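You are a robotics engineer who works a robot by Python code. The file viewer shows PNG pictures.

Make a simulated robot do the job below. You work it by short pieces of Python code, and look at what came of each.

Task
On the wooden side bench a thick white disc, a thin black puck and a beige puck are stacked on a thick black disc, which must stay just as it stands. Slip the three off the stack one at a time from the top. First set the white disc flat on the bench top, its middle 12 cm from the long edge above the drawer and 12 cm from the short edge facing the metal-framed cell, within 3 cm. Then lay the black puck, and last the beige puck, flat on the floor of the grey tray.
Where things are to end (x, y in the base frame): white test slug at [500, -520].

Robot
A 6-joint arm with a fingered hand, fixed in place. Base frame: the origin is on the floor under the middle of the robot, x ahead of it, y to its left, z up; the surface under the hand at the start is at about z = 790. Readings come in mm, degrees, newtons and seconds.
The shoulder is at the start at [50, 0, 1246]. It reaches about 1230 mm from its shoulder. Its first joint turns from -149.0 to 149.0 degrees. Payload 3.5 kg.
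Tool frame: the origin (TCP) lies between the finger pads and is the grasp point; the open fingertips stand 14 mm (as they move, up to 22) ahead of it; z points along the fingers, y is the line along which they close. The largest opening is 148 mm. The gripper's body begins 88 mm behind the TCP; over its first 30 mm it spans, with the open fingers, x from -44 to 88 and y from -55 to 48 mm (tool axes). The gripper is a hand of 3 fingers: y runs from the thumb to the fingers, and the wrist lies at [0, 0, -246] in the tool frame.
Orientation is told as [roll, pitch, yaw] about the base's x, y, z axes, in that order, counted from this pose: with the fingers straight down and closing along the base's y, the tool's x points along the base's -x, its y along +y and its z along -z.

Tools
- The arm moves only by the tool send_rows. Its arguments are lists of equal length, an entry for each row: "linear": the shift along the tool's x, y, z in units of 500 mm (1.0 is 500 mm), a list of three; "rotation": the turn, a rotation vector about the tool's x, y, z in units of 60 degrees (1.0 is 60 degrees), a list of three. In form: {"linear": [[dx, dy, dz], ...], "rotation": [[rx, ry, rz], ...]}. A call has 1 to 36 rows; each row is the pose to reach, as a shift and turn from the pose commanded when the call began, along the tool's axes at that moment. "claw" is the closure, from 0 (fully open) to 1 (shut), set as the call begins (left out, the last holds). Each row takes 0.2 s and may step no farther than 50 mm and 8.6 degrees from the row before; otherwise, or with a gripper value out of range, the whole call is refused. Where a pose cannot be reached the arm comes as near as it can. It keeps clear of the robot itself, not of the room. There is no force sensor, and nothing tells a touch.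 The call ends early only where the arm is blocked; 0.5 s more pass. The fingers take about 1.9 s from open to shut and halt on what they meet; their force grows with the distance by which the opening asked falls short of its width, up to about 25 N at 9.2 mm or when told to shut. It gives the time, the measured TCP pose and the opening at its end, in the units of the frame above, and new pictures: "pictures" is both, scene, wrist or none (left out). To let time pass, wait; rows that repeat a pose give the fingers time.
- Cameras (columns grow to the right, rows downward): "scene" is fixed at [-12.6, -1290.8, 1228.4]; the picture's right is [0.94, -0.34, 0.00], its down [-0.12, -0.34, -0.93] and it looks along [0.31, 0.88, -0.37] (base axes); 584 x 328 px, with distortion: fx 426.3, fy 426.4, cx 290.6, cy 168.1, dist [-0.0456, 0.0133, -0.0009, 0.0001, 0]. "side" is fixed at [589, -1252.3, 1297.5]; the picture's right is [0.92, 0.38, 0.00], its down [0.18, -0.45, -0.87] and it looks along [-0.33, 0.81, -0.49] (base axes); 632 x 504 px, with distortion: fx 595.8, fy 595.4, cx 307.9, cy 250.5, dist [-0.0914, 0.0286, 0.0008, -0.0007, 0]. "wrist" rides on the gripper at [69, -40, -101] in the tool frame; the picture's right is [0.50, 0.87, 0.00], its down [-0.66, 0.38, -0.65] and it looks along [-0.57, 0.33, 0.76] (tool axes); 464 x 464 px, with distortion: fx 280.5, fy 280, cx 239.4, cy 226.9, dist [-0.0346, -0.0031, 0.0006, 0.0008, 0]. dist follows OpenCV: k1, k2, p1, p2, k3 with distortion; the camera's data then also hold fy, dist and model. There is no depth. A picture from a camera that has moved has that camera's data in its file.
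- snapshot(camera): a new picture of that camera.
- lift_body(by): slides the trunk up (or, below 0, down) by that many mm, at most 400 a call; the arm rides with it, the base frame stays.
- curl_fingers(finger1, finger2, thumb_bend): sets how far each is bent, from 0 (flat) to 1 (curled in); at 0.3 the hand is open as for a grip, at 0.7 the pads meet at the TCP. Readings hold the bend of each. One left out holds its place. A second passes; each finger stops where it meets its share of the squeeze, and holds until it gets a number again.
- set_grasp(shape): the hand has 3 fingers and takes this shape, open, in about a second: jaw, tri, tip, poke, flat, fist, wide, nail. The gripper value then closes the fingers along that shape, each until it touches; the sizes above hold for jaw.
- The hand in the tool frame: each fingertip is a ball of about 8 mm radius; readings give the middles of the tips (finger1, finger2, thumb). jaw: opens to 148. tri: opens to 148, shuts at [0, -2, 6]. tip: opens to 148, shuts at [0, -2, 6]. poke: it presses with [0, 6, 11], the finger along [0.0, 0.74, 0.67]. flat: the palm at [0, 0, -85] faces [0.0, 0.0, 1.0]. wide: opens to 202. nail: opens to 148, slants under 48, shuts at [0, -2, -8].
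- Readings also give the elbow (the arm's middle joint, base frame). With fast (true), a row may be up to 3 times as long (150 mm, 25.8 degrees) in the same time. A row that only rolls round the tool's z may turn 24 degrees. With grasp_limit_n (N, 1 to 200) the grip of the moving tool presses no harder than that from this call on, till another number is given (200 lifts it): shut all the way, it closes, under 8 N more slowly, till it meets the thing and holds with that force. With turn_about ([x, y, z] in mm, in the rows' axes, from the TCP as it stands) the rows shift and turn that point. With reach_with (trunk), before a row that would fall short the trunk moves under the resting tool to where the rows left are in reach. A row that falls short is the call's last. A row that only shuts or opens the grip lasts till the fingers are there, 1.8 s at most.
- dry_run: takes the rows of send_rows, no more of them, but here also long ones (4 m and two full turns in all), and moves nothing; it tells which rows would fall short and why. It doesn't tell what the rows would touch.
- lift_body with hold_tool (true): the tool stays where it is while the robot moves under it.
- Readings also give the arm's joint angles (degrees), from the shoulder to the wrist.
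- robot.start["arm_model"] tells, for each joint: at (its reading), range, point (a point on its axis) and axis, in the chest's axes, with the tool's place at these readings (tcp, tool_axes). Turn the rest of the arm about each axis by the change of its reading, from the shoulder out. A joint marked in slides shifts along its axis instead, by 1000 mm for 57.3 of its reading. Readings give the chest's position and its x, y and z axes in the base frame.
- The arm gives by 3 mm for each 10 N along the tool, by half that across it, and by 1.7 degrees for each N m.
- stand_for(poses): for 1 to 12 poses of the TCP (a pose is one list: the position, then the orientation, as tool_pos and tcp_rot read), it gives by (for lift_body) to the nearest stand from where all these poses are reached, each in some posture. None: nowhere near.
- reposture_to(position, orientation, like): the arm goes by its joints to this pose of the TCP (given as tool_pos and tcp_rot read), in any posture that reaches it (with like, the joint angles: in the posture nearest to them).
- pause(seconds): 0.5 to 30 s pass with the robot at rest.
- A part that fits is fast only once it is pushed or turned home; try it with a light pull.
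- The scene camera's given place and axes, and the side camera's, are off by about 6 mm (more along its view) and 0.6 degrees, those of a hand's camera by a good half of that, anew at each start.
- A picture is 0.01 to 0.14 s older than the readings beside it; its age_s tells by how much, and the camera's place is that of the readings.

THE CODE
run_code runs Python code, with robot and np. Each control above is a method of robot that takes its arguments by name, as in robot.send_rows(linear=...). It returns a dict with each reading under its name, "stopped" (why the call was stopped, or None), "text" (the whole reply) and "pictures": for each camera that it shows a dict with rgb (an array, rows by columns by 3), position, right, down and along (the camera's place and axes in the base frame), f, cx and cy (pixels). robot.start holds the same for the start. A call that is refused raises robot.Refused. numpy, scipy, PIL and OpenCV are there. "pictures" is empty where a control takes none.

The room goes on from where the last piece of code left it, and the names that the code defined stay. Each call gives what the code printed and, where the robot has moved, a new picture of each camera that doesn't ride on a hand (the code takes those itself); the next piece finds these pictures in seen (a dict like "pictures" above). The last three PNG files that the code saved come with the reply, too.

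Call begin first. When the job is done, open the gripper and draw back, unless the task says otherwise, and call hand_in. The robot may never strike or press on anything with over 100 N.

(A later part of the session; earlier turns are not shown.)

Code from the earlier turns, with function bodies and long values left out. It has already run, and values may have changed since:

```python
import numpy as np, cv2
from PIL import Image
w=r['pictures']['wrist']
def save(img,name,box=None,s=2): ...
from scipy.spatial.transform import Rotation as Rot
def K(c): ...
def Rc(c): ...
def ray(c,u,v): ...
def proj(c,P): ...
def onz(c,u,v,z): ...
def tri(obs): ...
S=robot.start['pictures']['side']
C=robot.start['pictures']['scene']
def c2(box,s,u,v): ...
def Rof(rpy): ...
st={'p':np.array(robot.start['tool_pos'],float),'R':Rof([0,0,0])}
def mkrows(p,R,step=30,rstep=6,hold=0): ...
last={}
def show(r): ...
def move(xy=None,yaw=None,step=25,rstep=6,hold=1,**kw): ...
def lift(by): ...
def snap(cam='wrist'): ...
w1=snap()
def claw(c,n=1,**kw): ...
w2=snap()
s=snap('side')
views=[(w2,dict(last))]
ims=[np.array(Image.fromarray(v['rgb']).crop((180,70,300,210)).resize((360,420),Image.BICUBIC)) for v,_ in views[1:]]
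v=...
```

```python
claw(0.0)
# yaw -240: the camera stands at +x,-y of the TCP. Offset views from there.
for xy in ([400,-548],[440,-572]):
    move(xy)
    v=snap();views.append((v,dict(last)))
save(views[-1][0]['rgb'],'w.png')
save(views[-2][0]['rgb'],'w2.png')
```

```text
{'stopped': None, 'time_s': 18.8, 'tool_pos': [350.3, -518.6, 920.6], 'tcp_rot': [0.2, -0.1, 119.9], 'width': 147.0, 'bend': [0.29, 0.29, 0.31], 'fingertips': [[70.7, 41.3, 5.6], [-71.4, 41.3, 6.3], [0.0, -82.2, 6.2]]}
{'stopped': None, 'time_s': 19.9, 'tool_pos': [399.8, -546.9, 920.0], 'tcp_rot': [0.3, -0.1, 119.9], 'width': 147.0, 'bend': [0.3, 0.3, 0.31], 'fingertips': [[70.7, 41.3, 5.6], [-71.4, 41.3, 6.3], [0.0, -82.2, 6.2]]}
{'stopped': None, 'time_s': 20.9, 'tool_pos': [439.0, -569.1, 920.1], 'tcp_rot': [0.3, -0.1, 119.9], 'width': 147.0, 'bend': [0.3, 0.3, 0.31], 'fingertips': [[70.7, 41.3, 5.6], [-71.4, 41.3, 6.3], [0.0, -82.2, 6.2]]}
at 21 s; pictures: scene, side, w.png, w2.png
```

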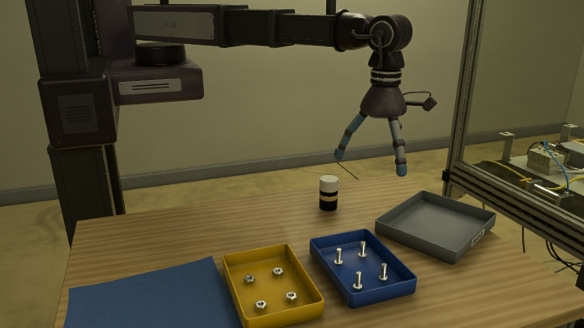

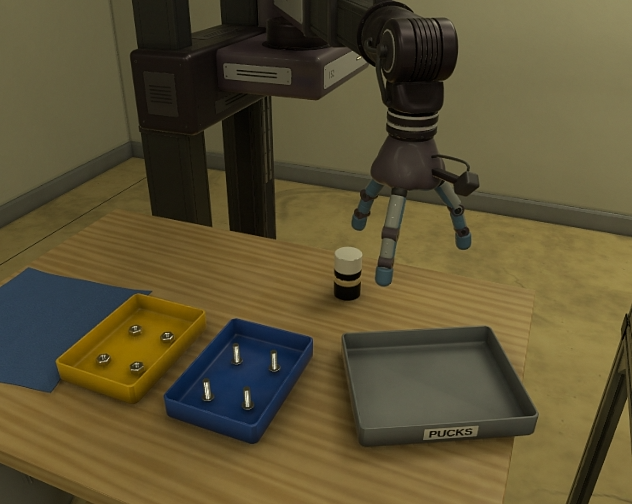

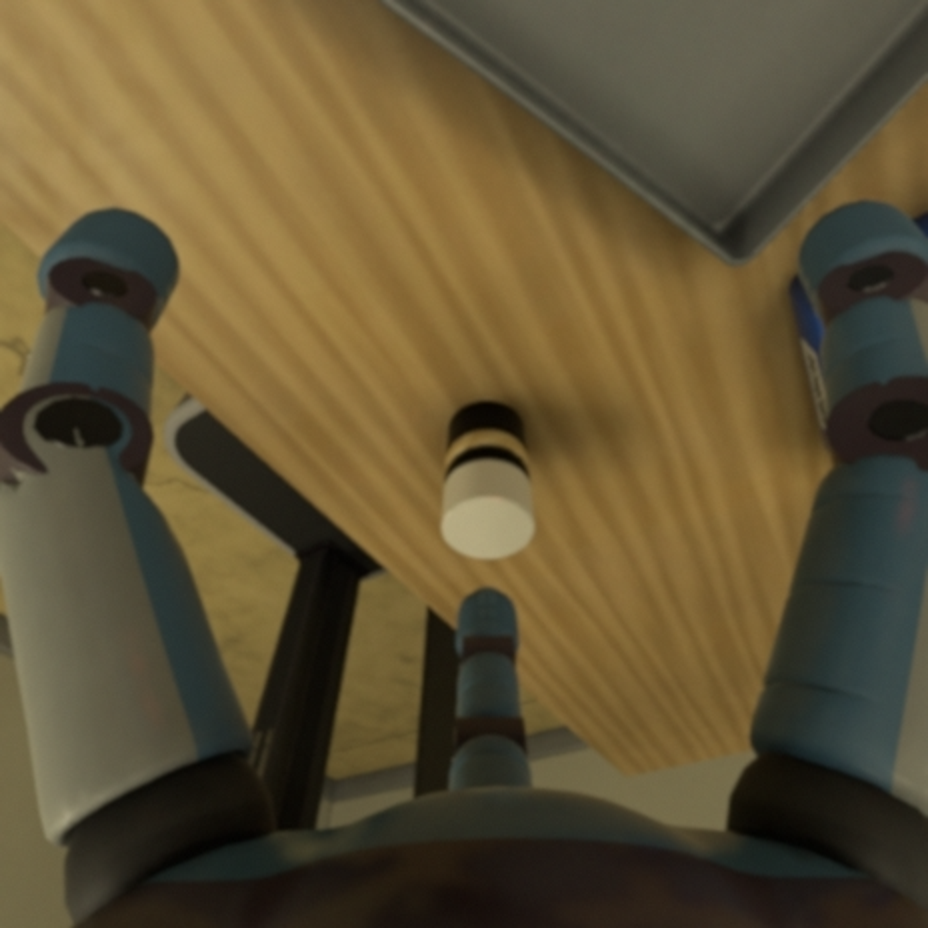

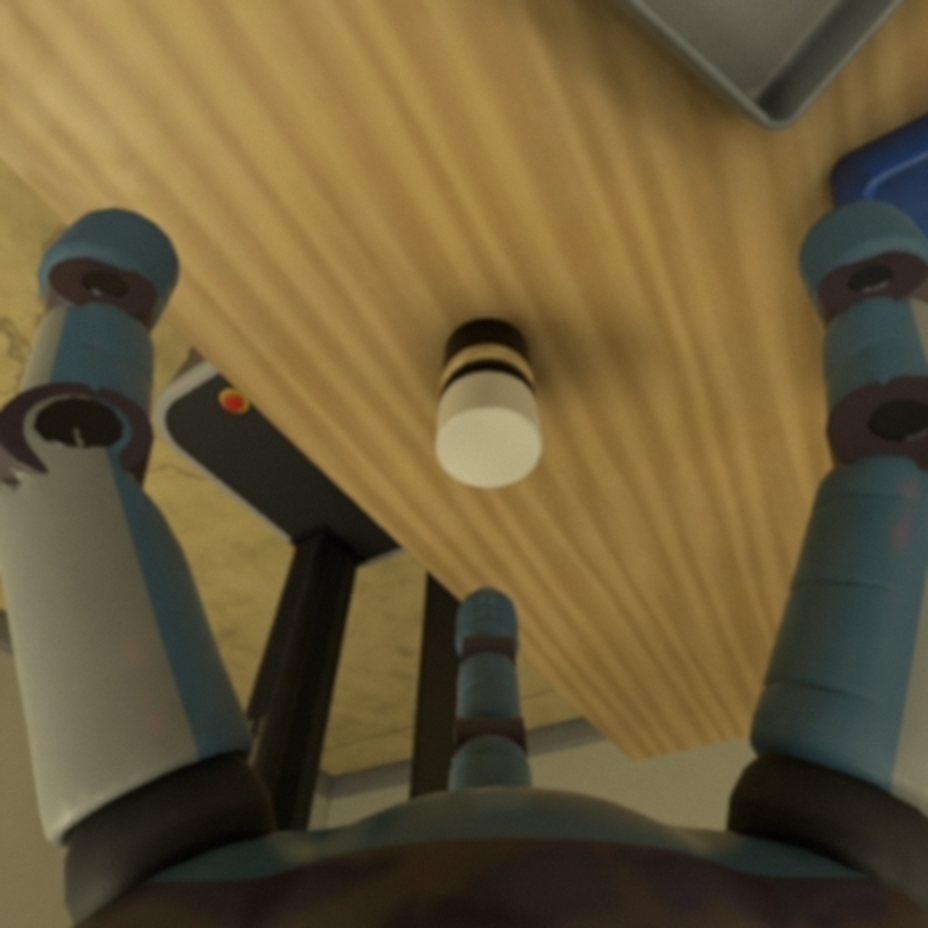

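```python
from scipy.optimize import least_squares
from scipy.ndimage import map_coordinates, gaussian_filter
def corr(c,e):
    d=dict(c);R=Rc(c); 
    U,_,Vt=np.linalg.svd(R);R=U@Vt
    d['position']=np.array(c['position'])+R.T@e[:3]
    R2=Rot.from_rotvec(e[3:6],degrees=True).as_matrix()@R
    d['right'],d['down'],d['along']=R2
    return d
def circ(x,y,z,r,a): return np.c_[x+r*np.cos(a),y+r*np.sin(a),np.full(len(a),z)]
def lin(img): return (img/255.)**2.2
def edges(c,x,y,z,r,arc,sign,ch=None,rng=3,n=25,far=False):
    # returns (angle, point, normal); normal points away from the ring centre in the picture; sign: + brighter outward
    a0=np.arctan2(c['position'][1]-y,c['position'][0]-x)+(np.pi if far else 0)
    a=a0+np.radians(np.linspace(-arc,arc,n))
    p=proj(c,circ(x,y,z,r,a));p2=proj(c,circ(x,y,z,r,a+1e-3));t=p2-p;t/=np.linalg.norm(t,axis=1)[:,None]
    nn=np.c_[t[:,1],-t[:,0]];pc=proj(c,[x,y,z])[0]
    nn*=np.sign(((p-pc)*nn).sum(1))[:,None]
    im=c['rgb'].astype(float); g=im.mean(2) if ch is None else im[...,ch]
    s=np.arange(-rng,rng+.01,.1);out=[]
    for ai,pi,ni in zip(a,p,nn):
        q=pi+s[:,None]*ni
        f=map_coordinates(g,[q[:,1],q[:,0]],order=3,mode='nearest')
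        d=gaussian_filter(np.gradient(f),4)*sign;i=np.argmax(d)
        if 1<i<len(s)-2: out.append((ai,q[i],ni))
    return out
e=np.zeros(6);top=np.array([351,-519,868.,20])
for it in range(4):
    obs=[]
    for v,_ in views:
        c=corr(v,e)
        E=edges(c,*top,95,-1,2,rng=6 if it<1 else 3,far=True)+edges(c,*top,60,-1,2,rng=6 if it<1 else 3,n=11)
        obs.append(E)
    def res(p):
        out=[]
        for (v,_),E in zip(views,obs):
            c=corr(v,p[4:]);a=np.array([x[0] for x in E]);q=np.array([x[1] for x in E]);n=np.array([x[2] for x in E])
            out+=list(((proj(c,circ(*p[:4],a))-q)*n).sum(1)/3)
        return np.r_[out,p[4:7]/3,p[7:]/.35]
    s=least_squares(res,np.r_[top,e],loss='soft_l1');top=s.x[:4];e=s.x[4:]
    print(top,e,np.std(s.fun[:-6])*3)
print(np.sqrt(np.diag(np.linalg.inv(s.jac.T@s.jac))))
for (v,_),E in zip(views,obs):
    c=corr(v,e);a=np.array([x[0] for x in E]);q=np.array([x[1] for x in E]);n=np.array([x[2] for x in E])
    s1=least_squares(lambda p:((proj(c,circ(p[0],p[1],top[2],p[2],a))-q)*n).sum(1),top[[0,1,3]]);print(s1.x,np.std(s1.fun))
# profile down the near side
import matplotlib; matplotlib.use('Agg'); import matplotlib.pyplot as plt
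plt.figure(figsize=(12,6))
zs=np.arange(780,875,.25)
for v in [corr(x[0],e) for x in views[1:]]:
    a0=np.arctan2(v['position'][1]-top[1],v['position'][0]-top[0]);a=a0+np.radians(np.linspace(-25,25,11))
    g=v['rgb'].astype(float)[...,0]
    f=[map_coordinates(g,proj(v,circ(top[0],top[1],z,top[3],a)).T[::-1],order=1).mean() for z in zs]
    plt.plot(zs,f)
plt.grid();plt.xticks(np.arange(780,876,5));plt.savefig('p.png')
```

```text
[ 351.07 -519.17  859.53   19.96] [-2.09 -2.79 -2.    0.17 -0.24  0.18] 1.5367066106601959
[ 351.02 -519.14  856.21   20.29] [-1.61 -4.43 -3.04  0.3   0.01 -0.13] 0.8344799288510614
[ 351.03 -519.15  856.11   20.32] [-1.62 -4.41 -3.04  0.28  0.02 -0.14] 0.8421653222117891
[ 351.03 -519.16  856.09   20.31] [-1.65 -4.41 -3.02  0.28  0.01 -0.13] 0.8547027741428677
[0.23 0.23 5.92 0.21 1.   3.85 4.33 0.3  0.28 0.29]
[ 350.63 -519.79   20.25] 0.19243096397912135
[ 352.05 -518.65   20.17] 0.30838289990317086
[ 350.7  -518.89   19.99] 0.25567245256030224
[ 350.85 -518.88   20.29] 0.38498974697224575
[ 350.72 -520.77   20.54] 1.1419547627894464
[ 350.79 -519.22   20.66] 0.24341857106256087
[ 351.87 -519.32   20.58] 0.4511227585978348
[ 350.72 -519.43   20.52] 0.23360512785871615
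Traceback (most recent call last):
  File "code9", line 48, in <module>
    import matplotlib; matplotlib.use('Agg'); import matplotlib.pyplot as plt
    ^^^^^^^^^^^^^^^^^
ModuleNotFoundError: No module named 'matplotlib'
at 21 s; pictures: none, as the robot has not moved
```

```python
def profile(v,cx,cy,r,zs,ch=0,arc=25):
    a0=np.arctan2(v['position'][1]-cy,v['position'][0]-cx);a=a0+np.radians(np.linspace(-arc,arc,11))
    g=v['rgb'].astype(float)[...,ch]
    return np.array([map_coordinates(g,proj(v,circ(cx,cy,z,r,a)).T[::-1],order=3).mean() for z in zs])
from scipy.signal import find_peaks
zs=np.arange(775,872,.25)
for v in [corr(x[0],e) for x in views[1:]]:
    f=profile(v,top[0],top[1],top[3],zs);d=gaussian_filter(np.gradient(f),2)
    pk,_=find_peaks(abs(d),height=.7);print([(zs[i],round(d[i],1)) for i in pk])
for v in (S,C):
    f=profile(v,351,-519,20,zs:=np.arange(780,885,.25));d=gaussian_filter(np.gradient(f),2)
    pk,_=find_peaks(abs(d),height=.7);print([(zs[i],round(d[i],1)) for i in pk])
def tipsW(r):
    return np.array(r['tool_pos'])+np.array(r['fingertips'])@Rof(r['tcp_rot']).T
def draw_tips(c,r,name,box,s,rad=8):
    im=np.array(Image.fromarray(c['rgb']).crop(box).resize(((box[2]-box[0])*s,(box[3]-box[1])*s),Image.BICUBIC))
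    for t in tipsW(r):
        d=t-c['position'];L=np.linalg.norm(d);d/=L;u=np.cross(d,[0,0,1.]);u/=np.linalg.norm(u);v=np.cross(d,u)
        a=np.linspace(0,2*np.pi,40);P=t+rad*(np.outer(np.cos(a),u)+np.outer(np.sin(a),v))
        q=(proj(c,P)-box[:2]+.5)*s-.5
        cv2.polylines(im,[np.round(q).astype(np.int32)],True,(255,0,0),1)
    if name: Image.fromarray(im).save(name)
    return im
draw_tips(views[0][0],views[0][1],'w.png',(130,140,370,300),5);
draw_tips(views[1][0],views[1][1],'w2.png',(60,110,420,330),4);
draw_tips(seen['side'],last,'s1.png',(320,170,490,310),7);
```

```text
[(np.float64(789.0), np.float64(-1.5)), (np.float64(812.25), np.float64(3.2)), (np.float64(825.0), np.float64(-2.8)), (np.float64(833.0), np.float64(4.2)), (np.float64(860.0), np.float64(2.9))]
[(np.float64(784.5), np.float64(-1.9)), (np.float64(808.75), np.float64(2.5)), (np.float64(822.0), np.float64(-2.2)), (np.float64(829.25), np.float64(3.4)), (np.float64(856.25), np.float64(3.1))]
[(np.float64(786.5), np.float64(-2.0)), (np.float64(810.0), np.float64(4.0)), (np.float64(822.75), np.float64(-4.3)), (np.float64(830.5), np.float64(5.5)), (np.float64(855.5), np.float64(1.7))]
[(np.float64(794.0), np.float64(-2.3)), (np.float64(816.5), np.float64(3.7)), (np.float64(829.0), np.float64(-4.5)), (np.float64(836.5), np.float64(5.2)), (np.float64(859.5), np.float64(1.5))]
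[(np.float64(787.75), np.float64(-2.5)), (np.float64(811.25), np.float64(3.8)), (np.float64(824.25), np.float64(-4.2)), (np.float64(831.75), np.float64(5.1)), (np.float64(855.75), np.float64(1.9))]
[(np.float64(786.75), np.float64(-3.7)), (np.float64(809.75), np.float64(4.9)), (np.float64(822.25), np.float64(-5.5)), (np.float64(830.75), np.float64(6.6)), (np.float64(855.0), np.float64(2.8))]
[(np.float64(788.25), np.float64(-4.3)), (np.float64(811.0), np.float64(5.1)), (np.float64(823.0), np.float64(-6.2)), (np.float64(832.0), np.float64(6.8)), (np.float64(855.75), np.float64(3.1))]
[(np.float64(783.25), np.float64(-0.7)), (np.float64(791.5), np.float64(-1.0)), (np.float64(796.25), np.float64(-7.0)), (np.float64(821.0), np.float64(8.5)), (np.float64(827.75), np.float64(1.5)), (np.float64(831.25), np.float64(-10.5)), (np.float64(842.0), np.float64(11.1)), (np.float64(845.5), np.float64(-1.0)), (np.float64(863.25), np.float64(-0.8)), (np.float64(865.75), np.float64(4.6))]
[(np.float64(788.5), np.float64(-1.1)), (np.float64(802.5), np.float64(-4.7)), (np.float64(826.5), np.float64(6.7)), (np.float64(833.0), np.float64(1.9)), (np.float64(837.0), np.float64(-7.9)), (np.float64(846.75), np.float64(7.1)), (np.float64(871.0), np.float64(4.1))]
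at 21 s; pictures: w.png, w2.png, s1.png
```

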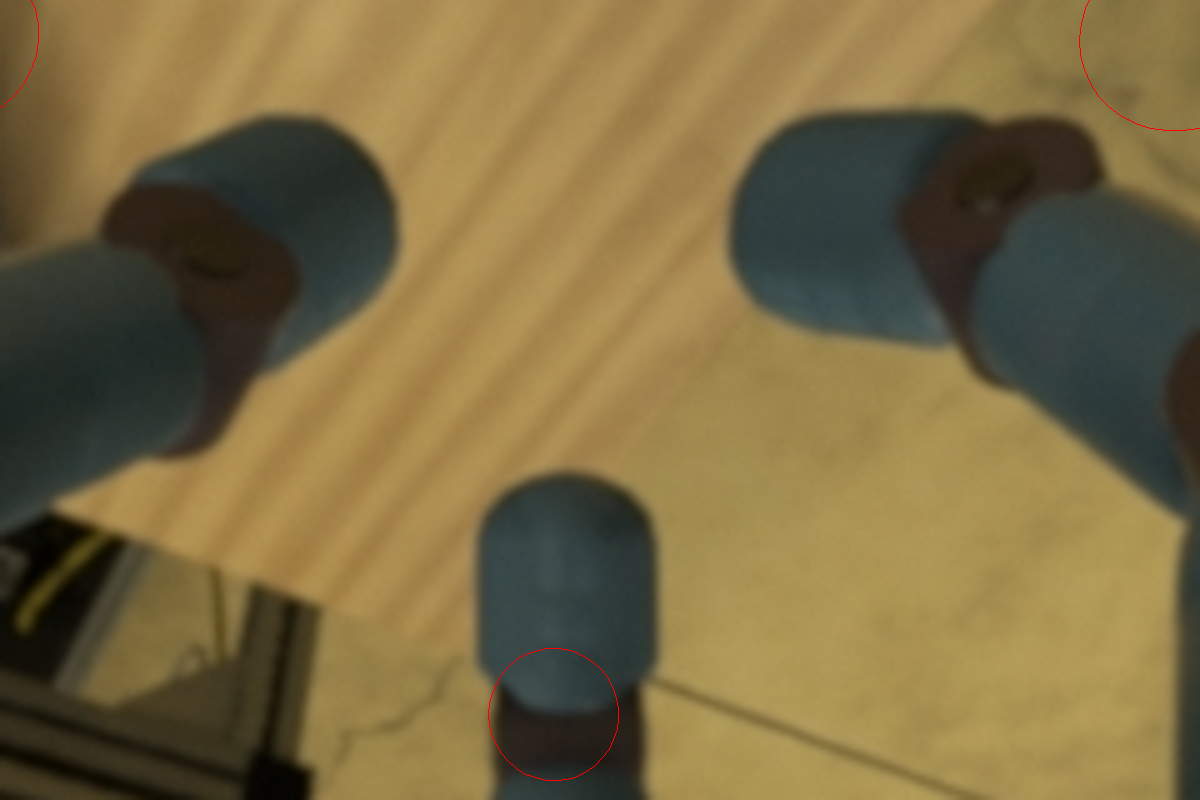

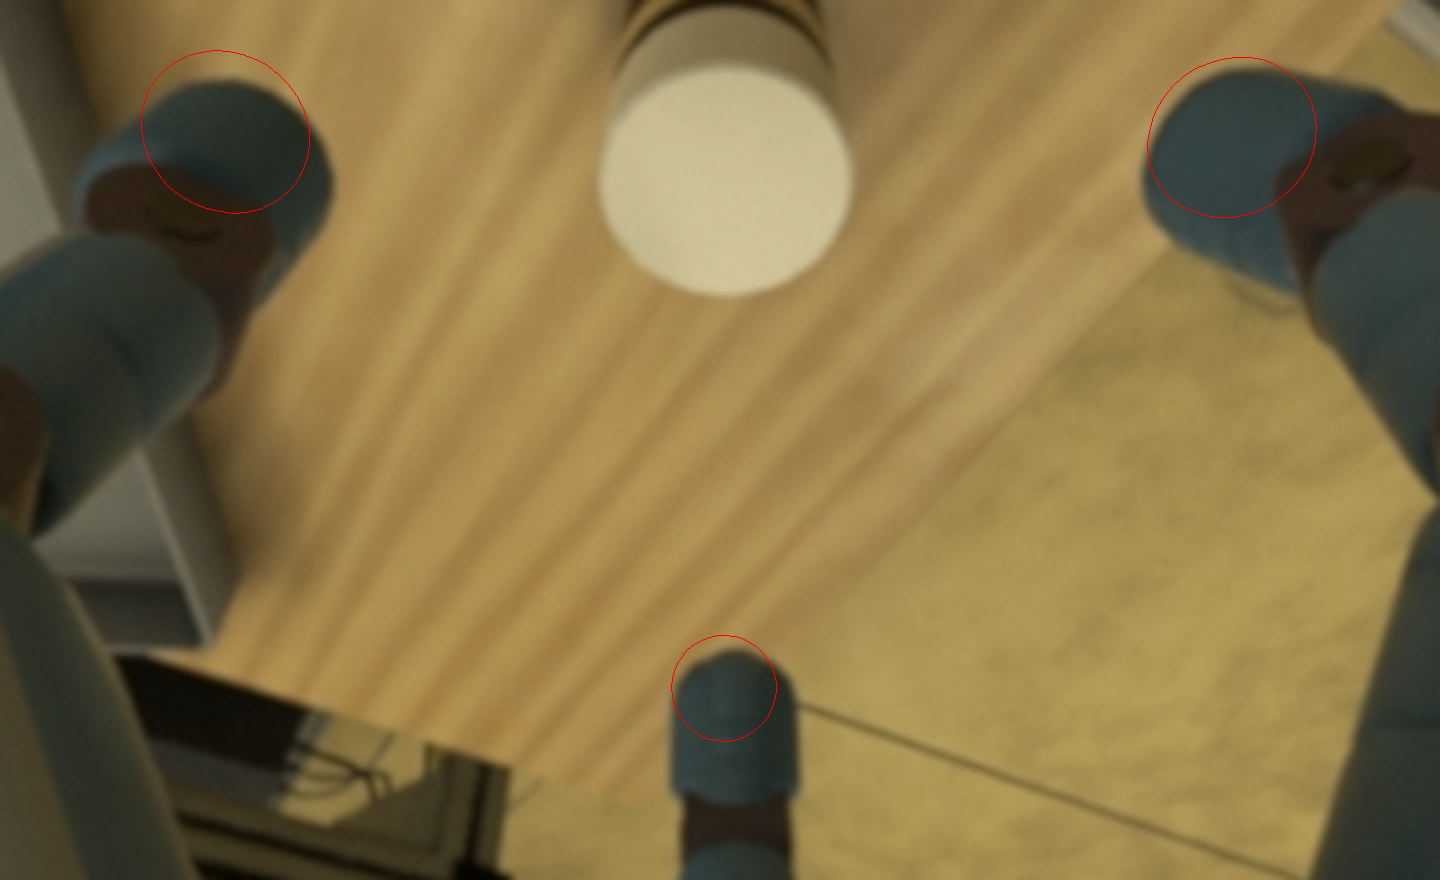

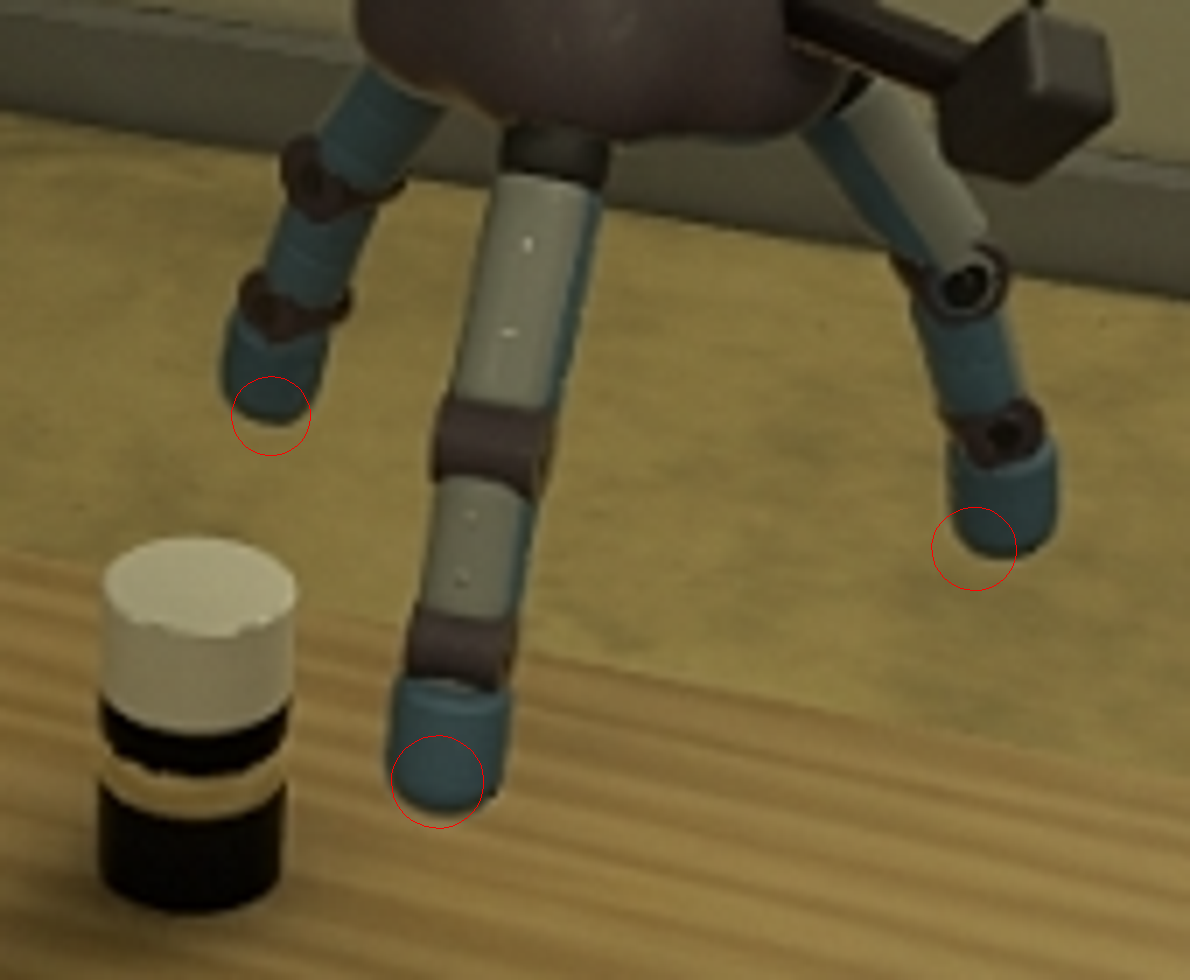

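```python
views[0]=(views[0][0],dict(views[0][1],fingertips=[[24.3, 14.2, 5.6], [-24.0, 13.9, 7.3], [-0.2, -27.6, 5.8]]))
print('cell corner',tri([(w,192,266),(w1,186,298),(C,445,175)]))
def goto(xy,yaw=None,step=20,tol=0.7,n=3,**kw):
    # shift by what the readings say is left
    for i in range(n):
        d=np.array(xy,float)-np.array(last['tool_pos'][:2])
        if np.linalg.norm(d)<tol and (yaw is None or i>0): break
        move(st['p'][:2]+d,yaw if i==0 else None,step=step,hold=2,**kw)
goto([351,-519.2],yaw=-252)
claw(0.55)
lift(880-last['tool_pos'][2])
v=snap();views.append((v,dict(last)));save(v['rgb'],'w.png')
s=snap('side');draw_tips(s,last,'s1.png',(290,190,410,310),8);
```

```text
cell corner (array([ 745.48, -416.52,  778.56]), [1.1, 5.6, 6.6])
{'stopped': None, 'time_s': 22.6, 'tool_pos': [352.6, -521.1, 918.9], 'tcp_rot': [-0.1, 0.1, 107.9], 'width': 147.0, 'bend': [0.3, 0.3, 0.31], 'fingertips': [[70.7, 41.3, 5.6], [-71.4, 41.3, 6.3], [0.0, -82.2, 6.2]]}
{'stopped': None, 'time_s': 23.3, 'tool_pos': [349.7, -519.9, 920.0], 'tcp_rot': [-0.1, 0.1, 107.9], 'width': 147.0, 'bend': [0.3, 0.3, 0.31], 'fingertips': [[70.7, 41.3, 5.6], [-71.4, 41.3, 6.3], [0.0, -82.2, 6.2]]}
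{'stopped': None, 'time_s': 24.0, 'tool_pos': [350.2, -519.7, 920.0], 'tcp_rot': [-0.1, 0.1, 107.9], 'width': 147.0, 'bend': [0.3, 0.3, 0.31], 'fingertips': [[70.7, 41.3, 5.6], [-71.4, 41.3, 6.3], [0.0, -82.2, 6.2]]}
{'stopped': None, 'time_s': 26.0, 'tool_pos': [350.2, -519.6, 920.0], 'tcp_rot': [-0.1, 0.1, 107.9], 'width': 66.0, 'bend': [0.53, 0.53, 0.52], 'fingertips': [[35.0, 20.0, 5.7], [-35.3, 20.3, 6.1], [0.1, -41.9, 6.2]]}
{'stopped': None, 'time_s': 27.0, 'tool_pos': [351.3, -518.3, 880.1], 'tcp_rot': [-0.1, 0.1, 107.9], 'width': 66.7, 'bend': [0.52, 0.52, 0.52], 'fingertips': [[36.0, 20.5, 5.6], [-35.5, 19.8, 5.7], [-0.2, -41.3, 6.6]]}
at 27 s; pictures: scene, side, w.png, s1.png
```

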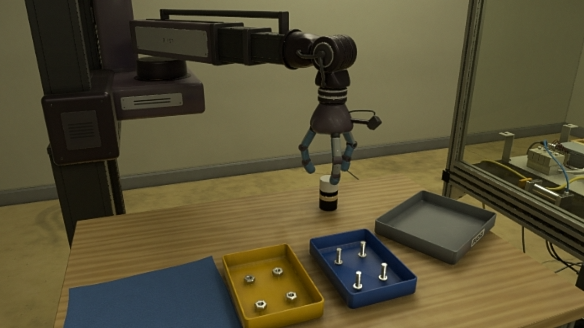

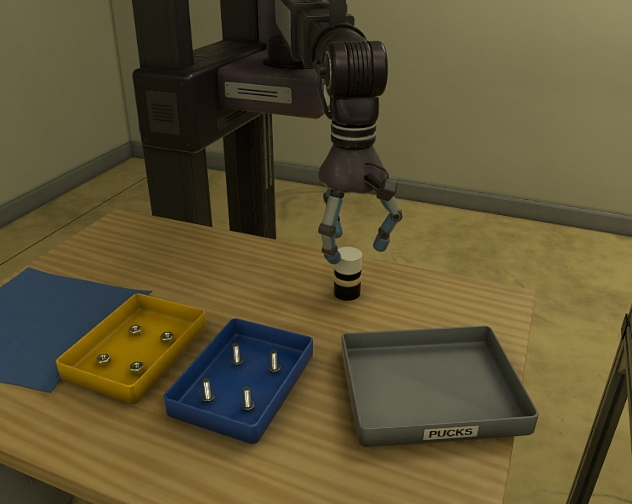

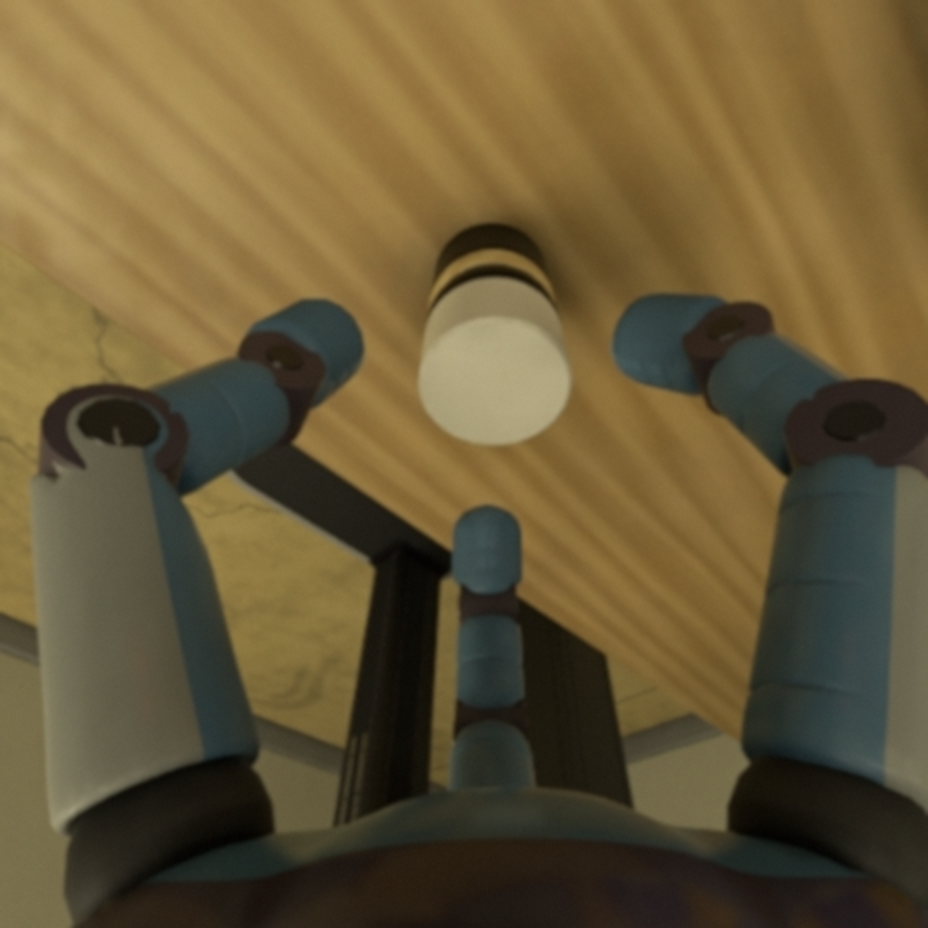

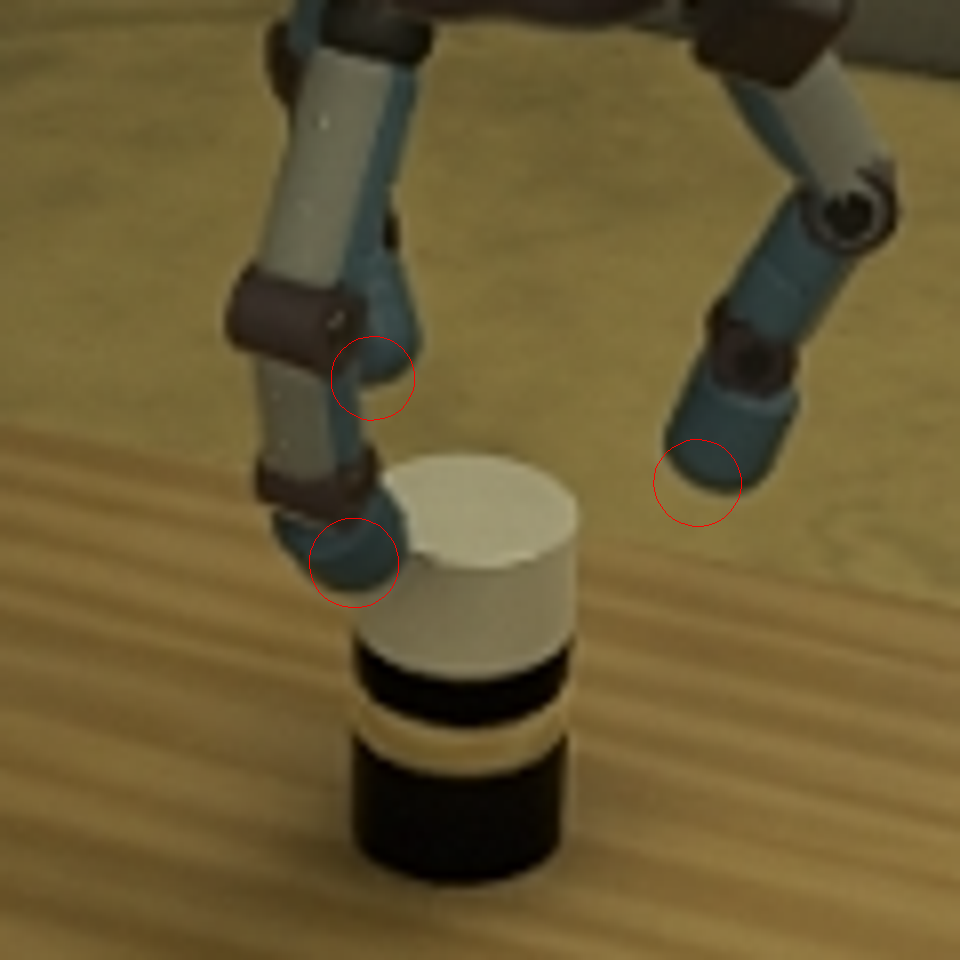

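```python
def fit_top(v,x,y,z,r,ch=2,sign=-1,freez=False,nearsign=-1,near=True):
    c=corr(v,e);p=np.array([x,y,z,r],float)
    for it in range(3):
        E=edges(c,*p,95,sign,ch,rng=5 if it==0 else 3,far=True)+(edges(c,*p,60,nearsign,ch,rng=5 if it==0 else 3,n=11) if near else [])
        a=np.array([t[0] for t in E]);q=np.array([t[1] for t in E]);n=np.array([t[2] for t in E])
        f=lambda u:((proj(c,circ(u[0],u[1],u[2] if freez else z,r if freez else u[2],a))-q)*n).sum(1)
        s=least_squares(f,[p[0],p[1],p[2] if freez else p[3]],loss='soft_l1',f_scale=.5)
        p[:2]=s.x[:2];p[2 if freez else 3]=s.x[2]
    return p,np.std(s.fun)
print(fit_top(v,*top),fit_top(v,*top,freez=True),last['tool_pos'])
lift(856-last['tool_pos'][2])
v=snap();views.append((v,dict(last)));save(v['rgb'],'w.png')
print(fit_top(v,*top),fit_top(v,*top,freez=True),last['tool_pos'])
s=snap('side');draw_tips(s,last,'s1.png',(290,190,410,310),8);
s=snap('scene');draw_tips(s,last,'s2.png',(285,135,375,225),10);
```

```text
(array([ 350.35, -520.68,  856.09,   20.25]), np.float64(0.4849928083653105)) (array([ 350.18, -520.54,  855.75,   20.31]), np.float64(0.48499280812308937)) [351.3, -518.3, 880.1]
{'stopped': None, 'time_s': 27.9, 'tool_pos': [351.3, -519.5, 856.2], 'tcp_rot': [0.0, 0.1, 107.9], 'width': 66.7, 'bend': [0.52, 0.52, 0.52], 'fingertips': [[36.0, 20.5, 5.6], [-35.5, 19.8, 5.7], [-0.2, -41.3, 6.6]]}
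(array([ 349.92, -519.76,  856.09,   20.56]), np.float64(0.5954427067666215)) (array([ 350.72, -520.43,  857.34,   20.31]), np.float64(0.59544270588755)) [351.3, -519.5, 856.2]
at 28 s; pictures: scene, side, w.png, s1.png, s2.png
```

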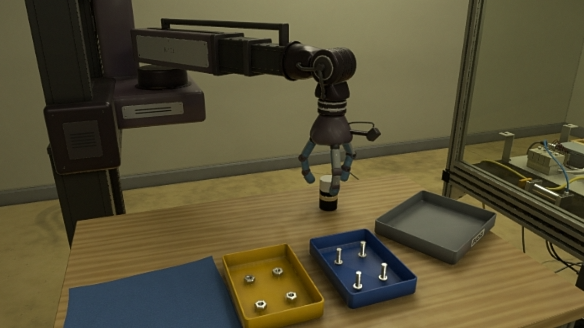

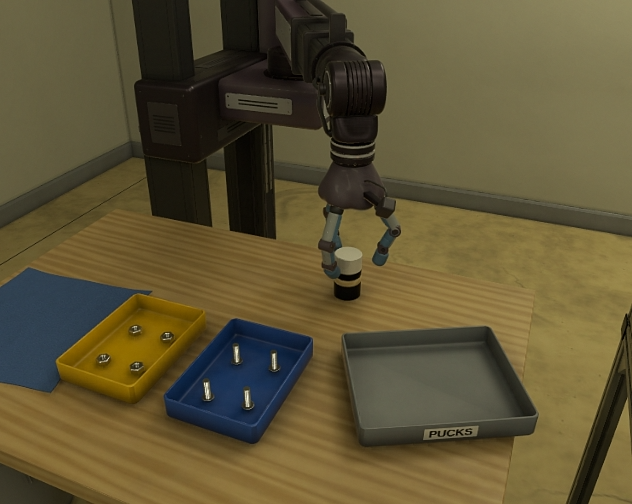

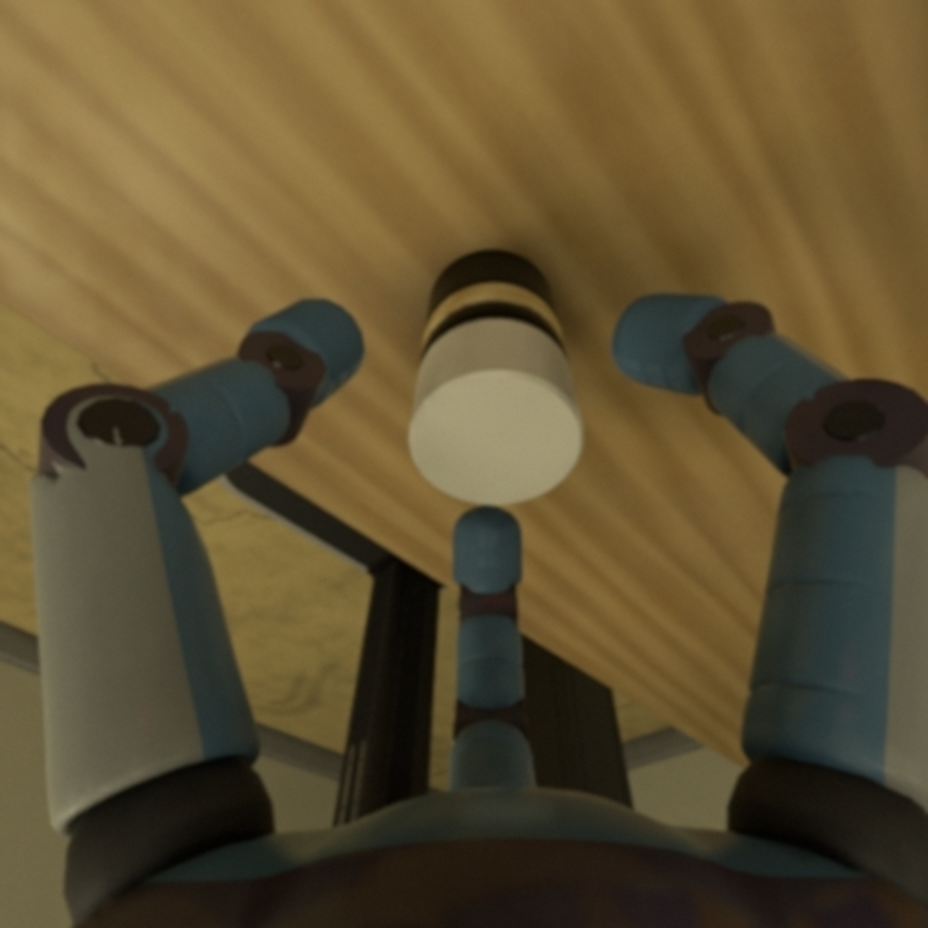

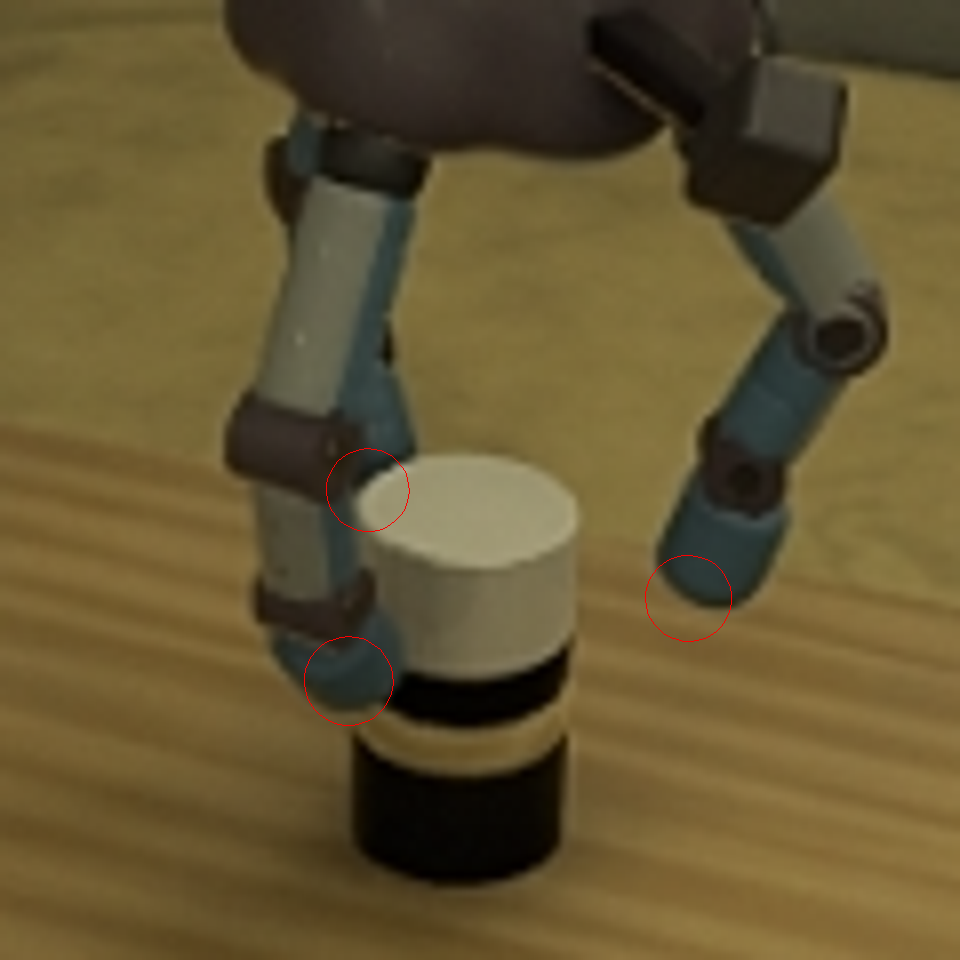

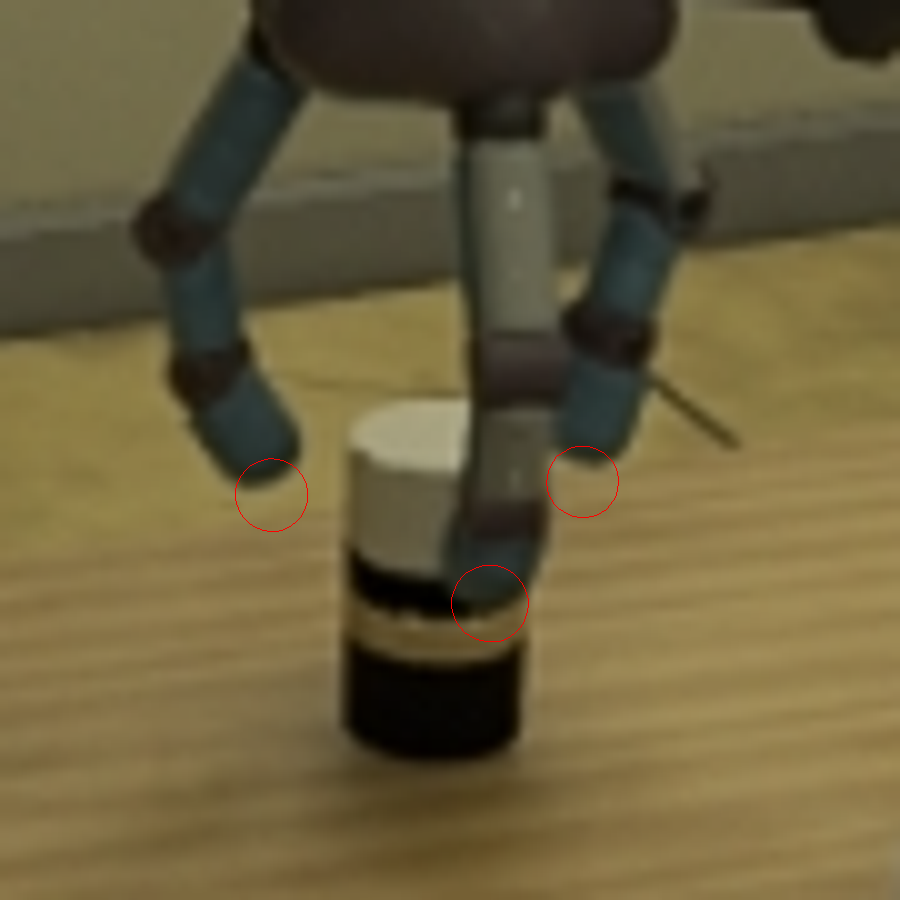

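```python
move(st['p'][:2]+[-1.0,-0.9],hold=2)
v=snap();print(fit_top(v,*top),last['tool_pos'])
claw(0.66)
v=snap();save(v['rgb'],'w0.png',(150,110,350,310),4)
claw(1.0,n=3,grasp_limit_n=7)
v=snap();save(v['rgb'],'w.png',(150,110,350,310),4);print(fit_top(v,*top),last['tool_pos'])
s=snap('side');draw_tips(s,last,'s1.png',(290,190,410,310),8);
```

```text
{'stopped': None, 'time_s': 28.6, 'tool_pos': [350.7, -521.1, 857.3], 'tcp_rot': [-0.1, 0.1, 107.9], 'width': 66.7, 'bend': [0.52, 0.52, 0.52], 'fingertips': [[36.0, 20.5, 5.6], [-35.5, 19.8, 5.7], [-0.2, -41.3, 6.6]]}
(array([ 349.22, -518.32,  856.09,   20.68]), np.float64(0.5216968729946739)) [350.7, -521.1, 857.3]
{'stopped': None, 'time_s': 30.1, 'tool_pos': [350.7, -521.1, 857.3], 'tcp_rot': [-0.1, 0.1, 107.9], 'width': 49.7, 'bend': [0.57, 0.56, 0.57], 'fingertips': [[27.3, 15.3, 5.9], [-28.7, 16.7, 5.6], [0.3, -33.1, 5.3]]}
{'stopped': None, 'time_s': 31.2, 'tool_pos': [350.6, -521.1, 857.3], 'tcp_rot': [-0.1, 0.1, 107.9], 'width': 36.1, 'bend': [0.6, 0.6, 0.61], 'fingertips': [[21.4, 12.9, 6.3], [-24.2, 13.9, 6.0], [0.1, -24.8, 6.1]]}
(array([ 348.75, -517.78,  856.09,   20.79]), np.float64(0.48668065899632124)) [350.6, -521.1, 857.3]
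at 31 s; pictures: scene, side, w0.png, w.png, s1.png
```

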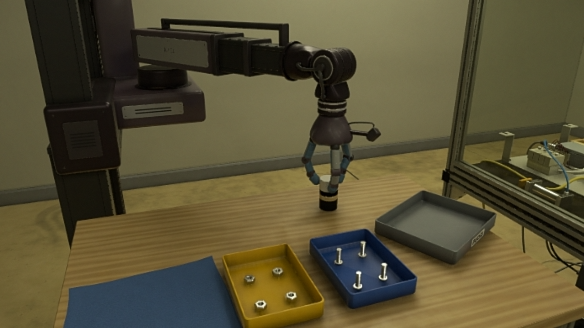

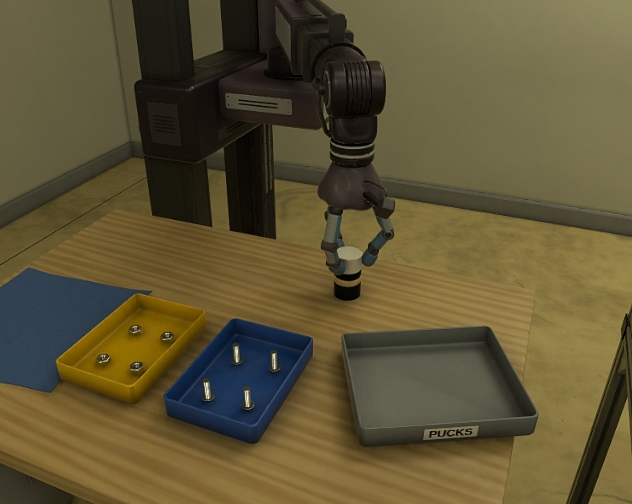

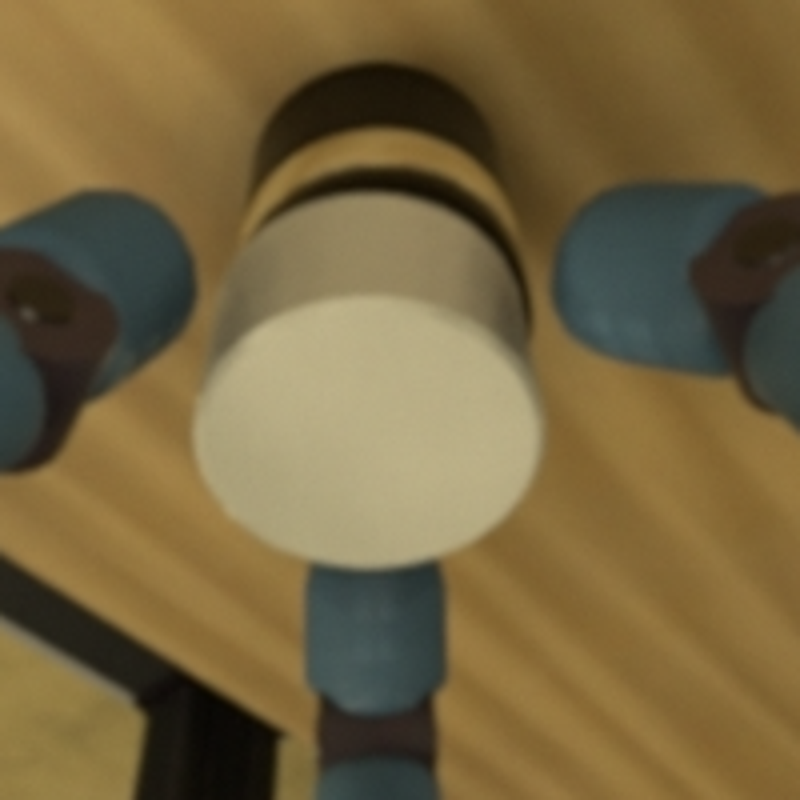

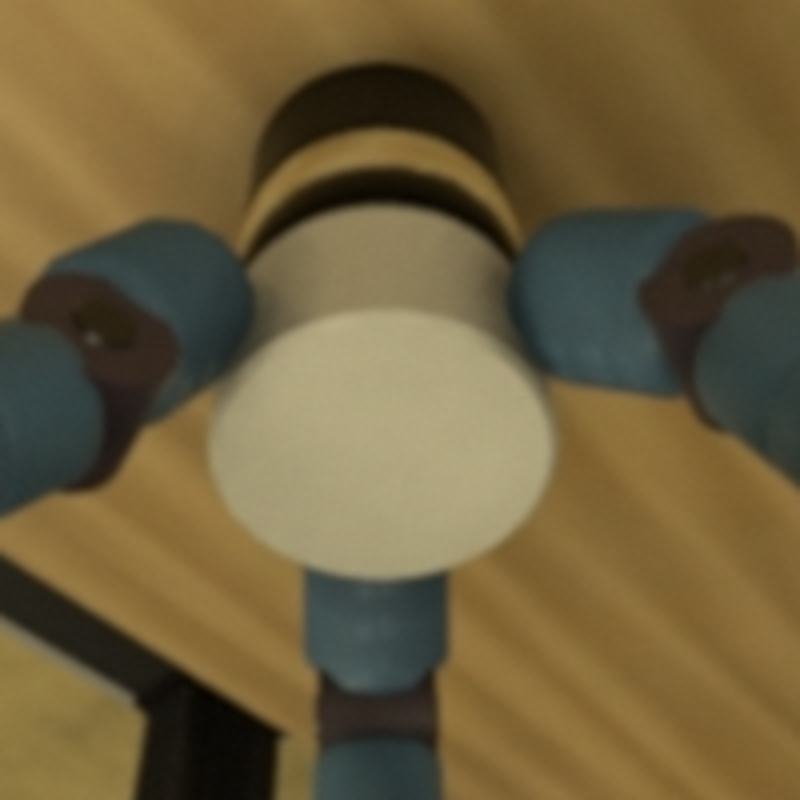

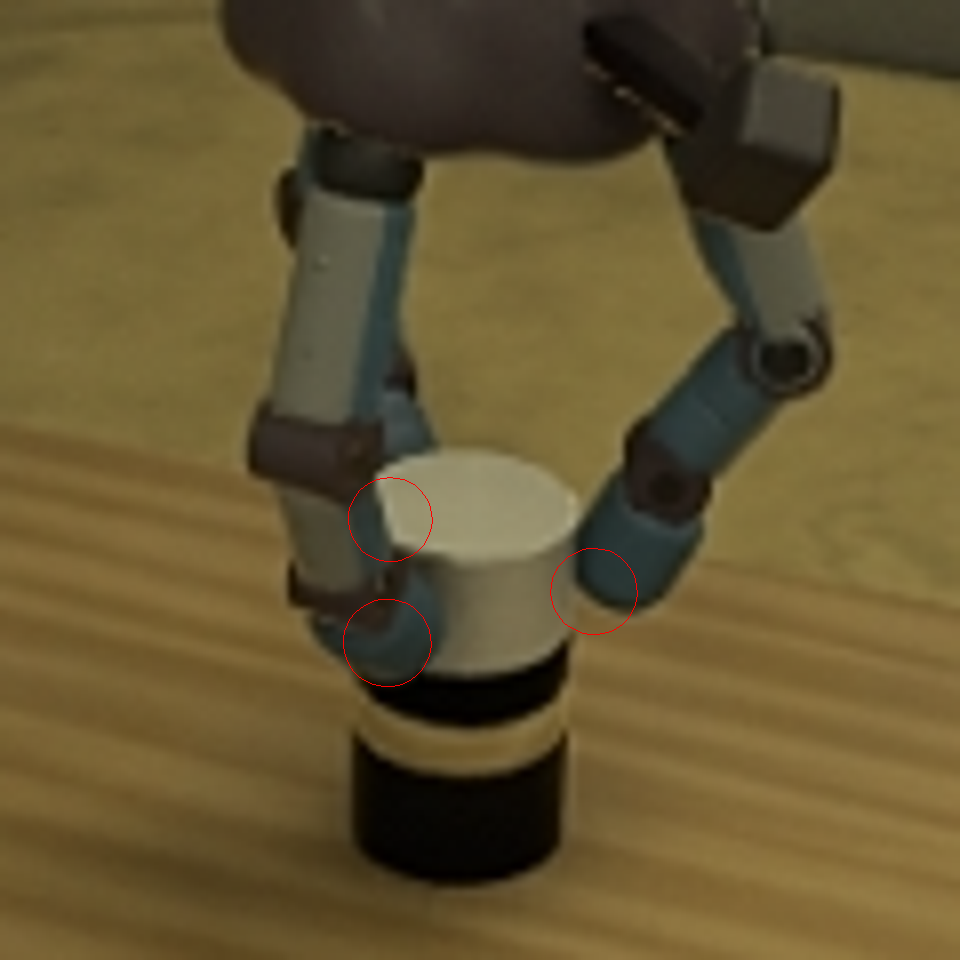

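```python
zgrip_white=last['tool_pos'][2]; print(last['chest position'])
lift(8)
s=snap('side');save(s['rgb'],'s0.png',(300,210,400,310),8)
lift(27)
v=snap();save(v['rgb'],'w.png',(150,70,350,310),4)
s=snap('side');save(s['rgb'],'s1.png',(300,210,400,310),8)
```

```text
[0.1, -0.9, 1101.7]
{'stopped': None, 'time_s': 32.0, 'tool_pos': [350.1, -519.3, 863.8], 'tcp_rot': [-0.1, 0.1, 107.9], 'width': 36.1, 'bend': [0.6, 0.6, 0.61], 'fingertips': [[21.4, 12.9, 6.3], [-22.8, 14.4, 4.8], [0.1, -24.8, 6.1]]}
{'stopped': None, 'time_s': 32.9, 'tool_pos': [350.8, -520.2, 891.3], 'tcp_rot': [-0.1, 0.1, 107.9], 'width': 36.1, 'bend': [0.6, 0.6, 0.61], 'fingertips': [[21.4, 12.9, 6.3], [-22.8, 14.4, 4.8], [0.1, -24.8, 6.1]]}
at 33 s; pictures: scene, side, s0.png, w.png, s1.png
```

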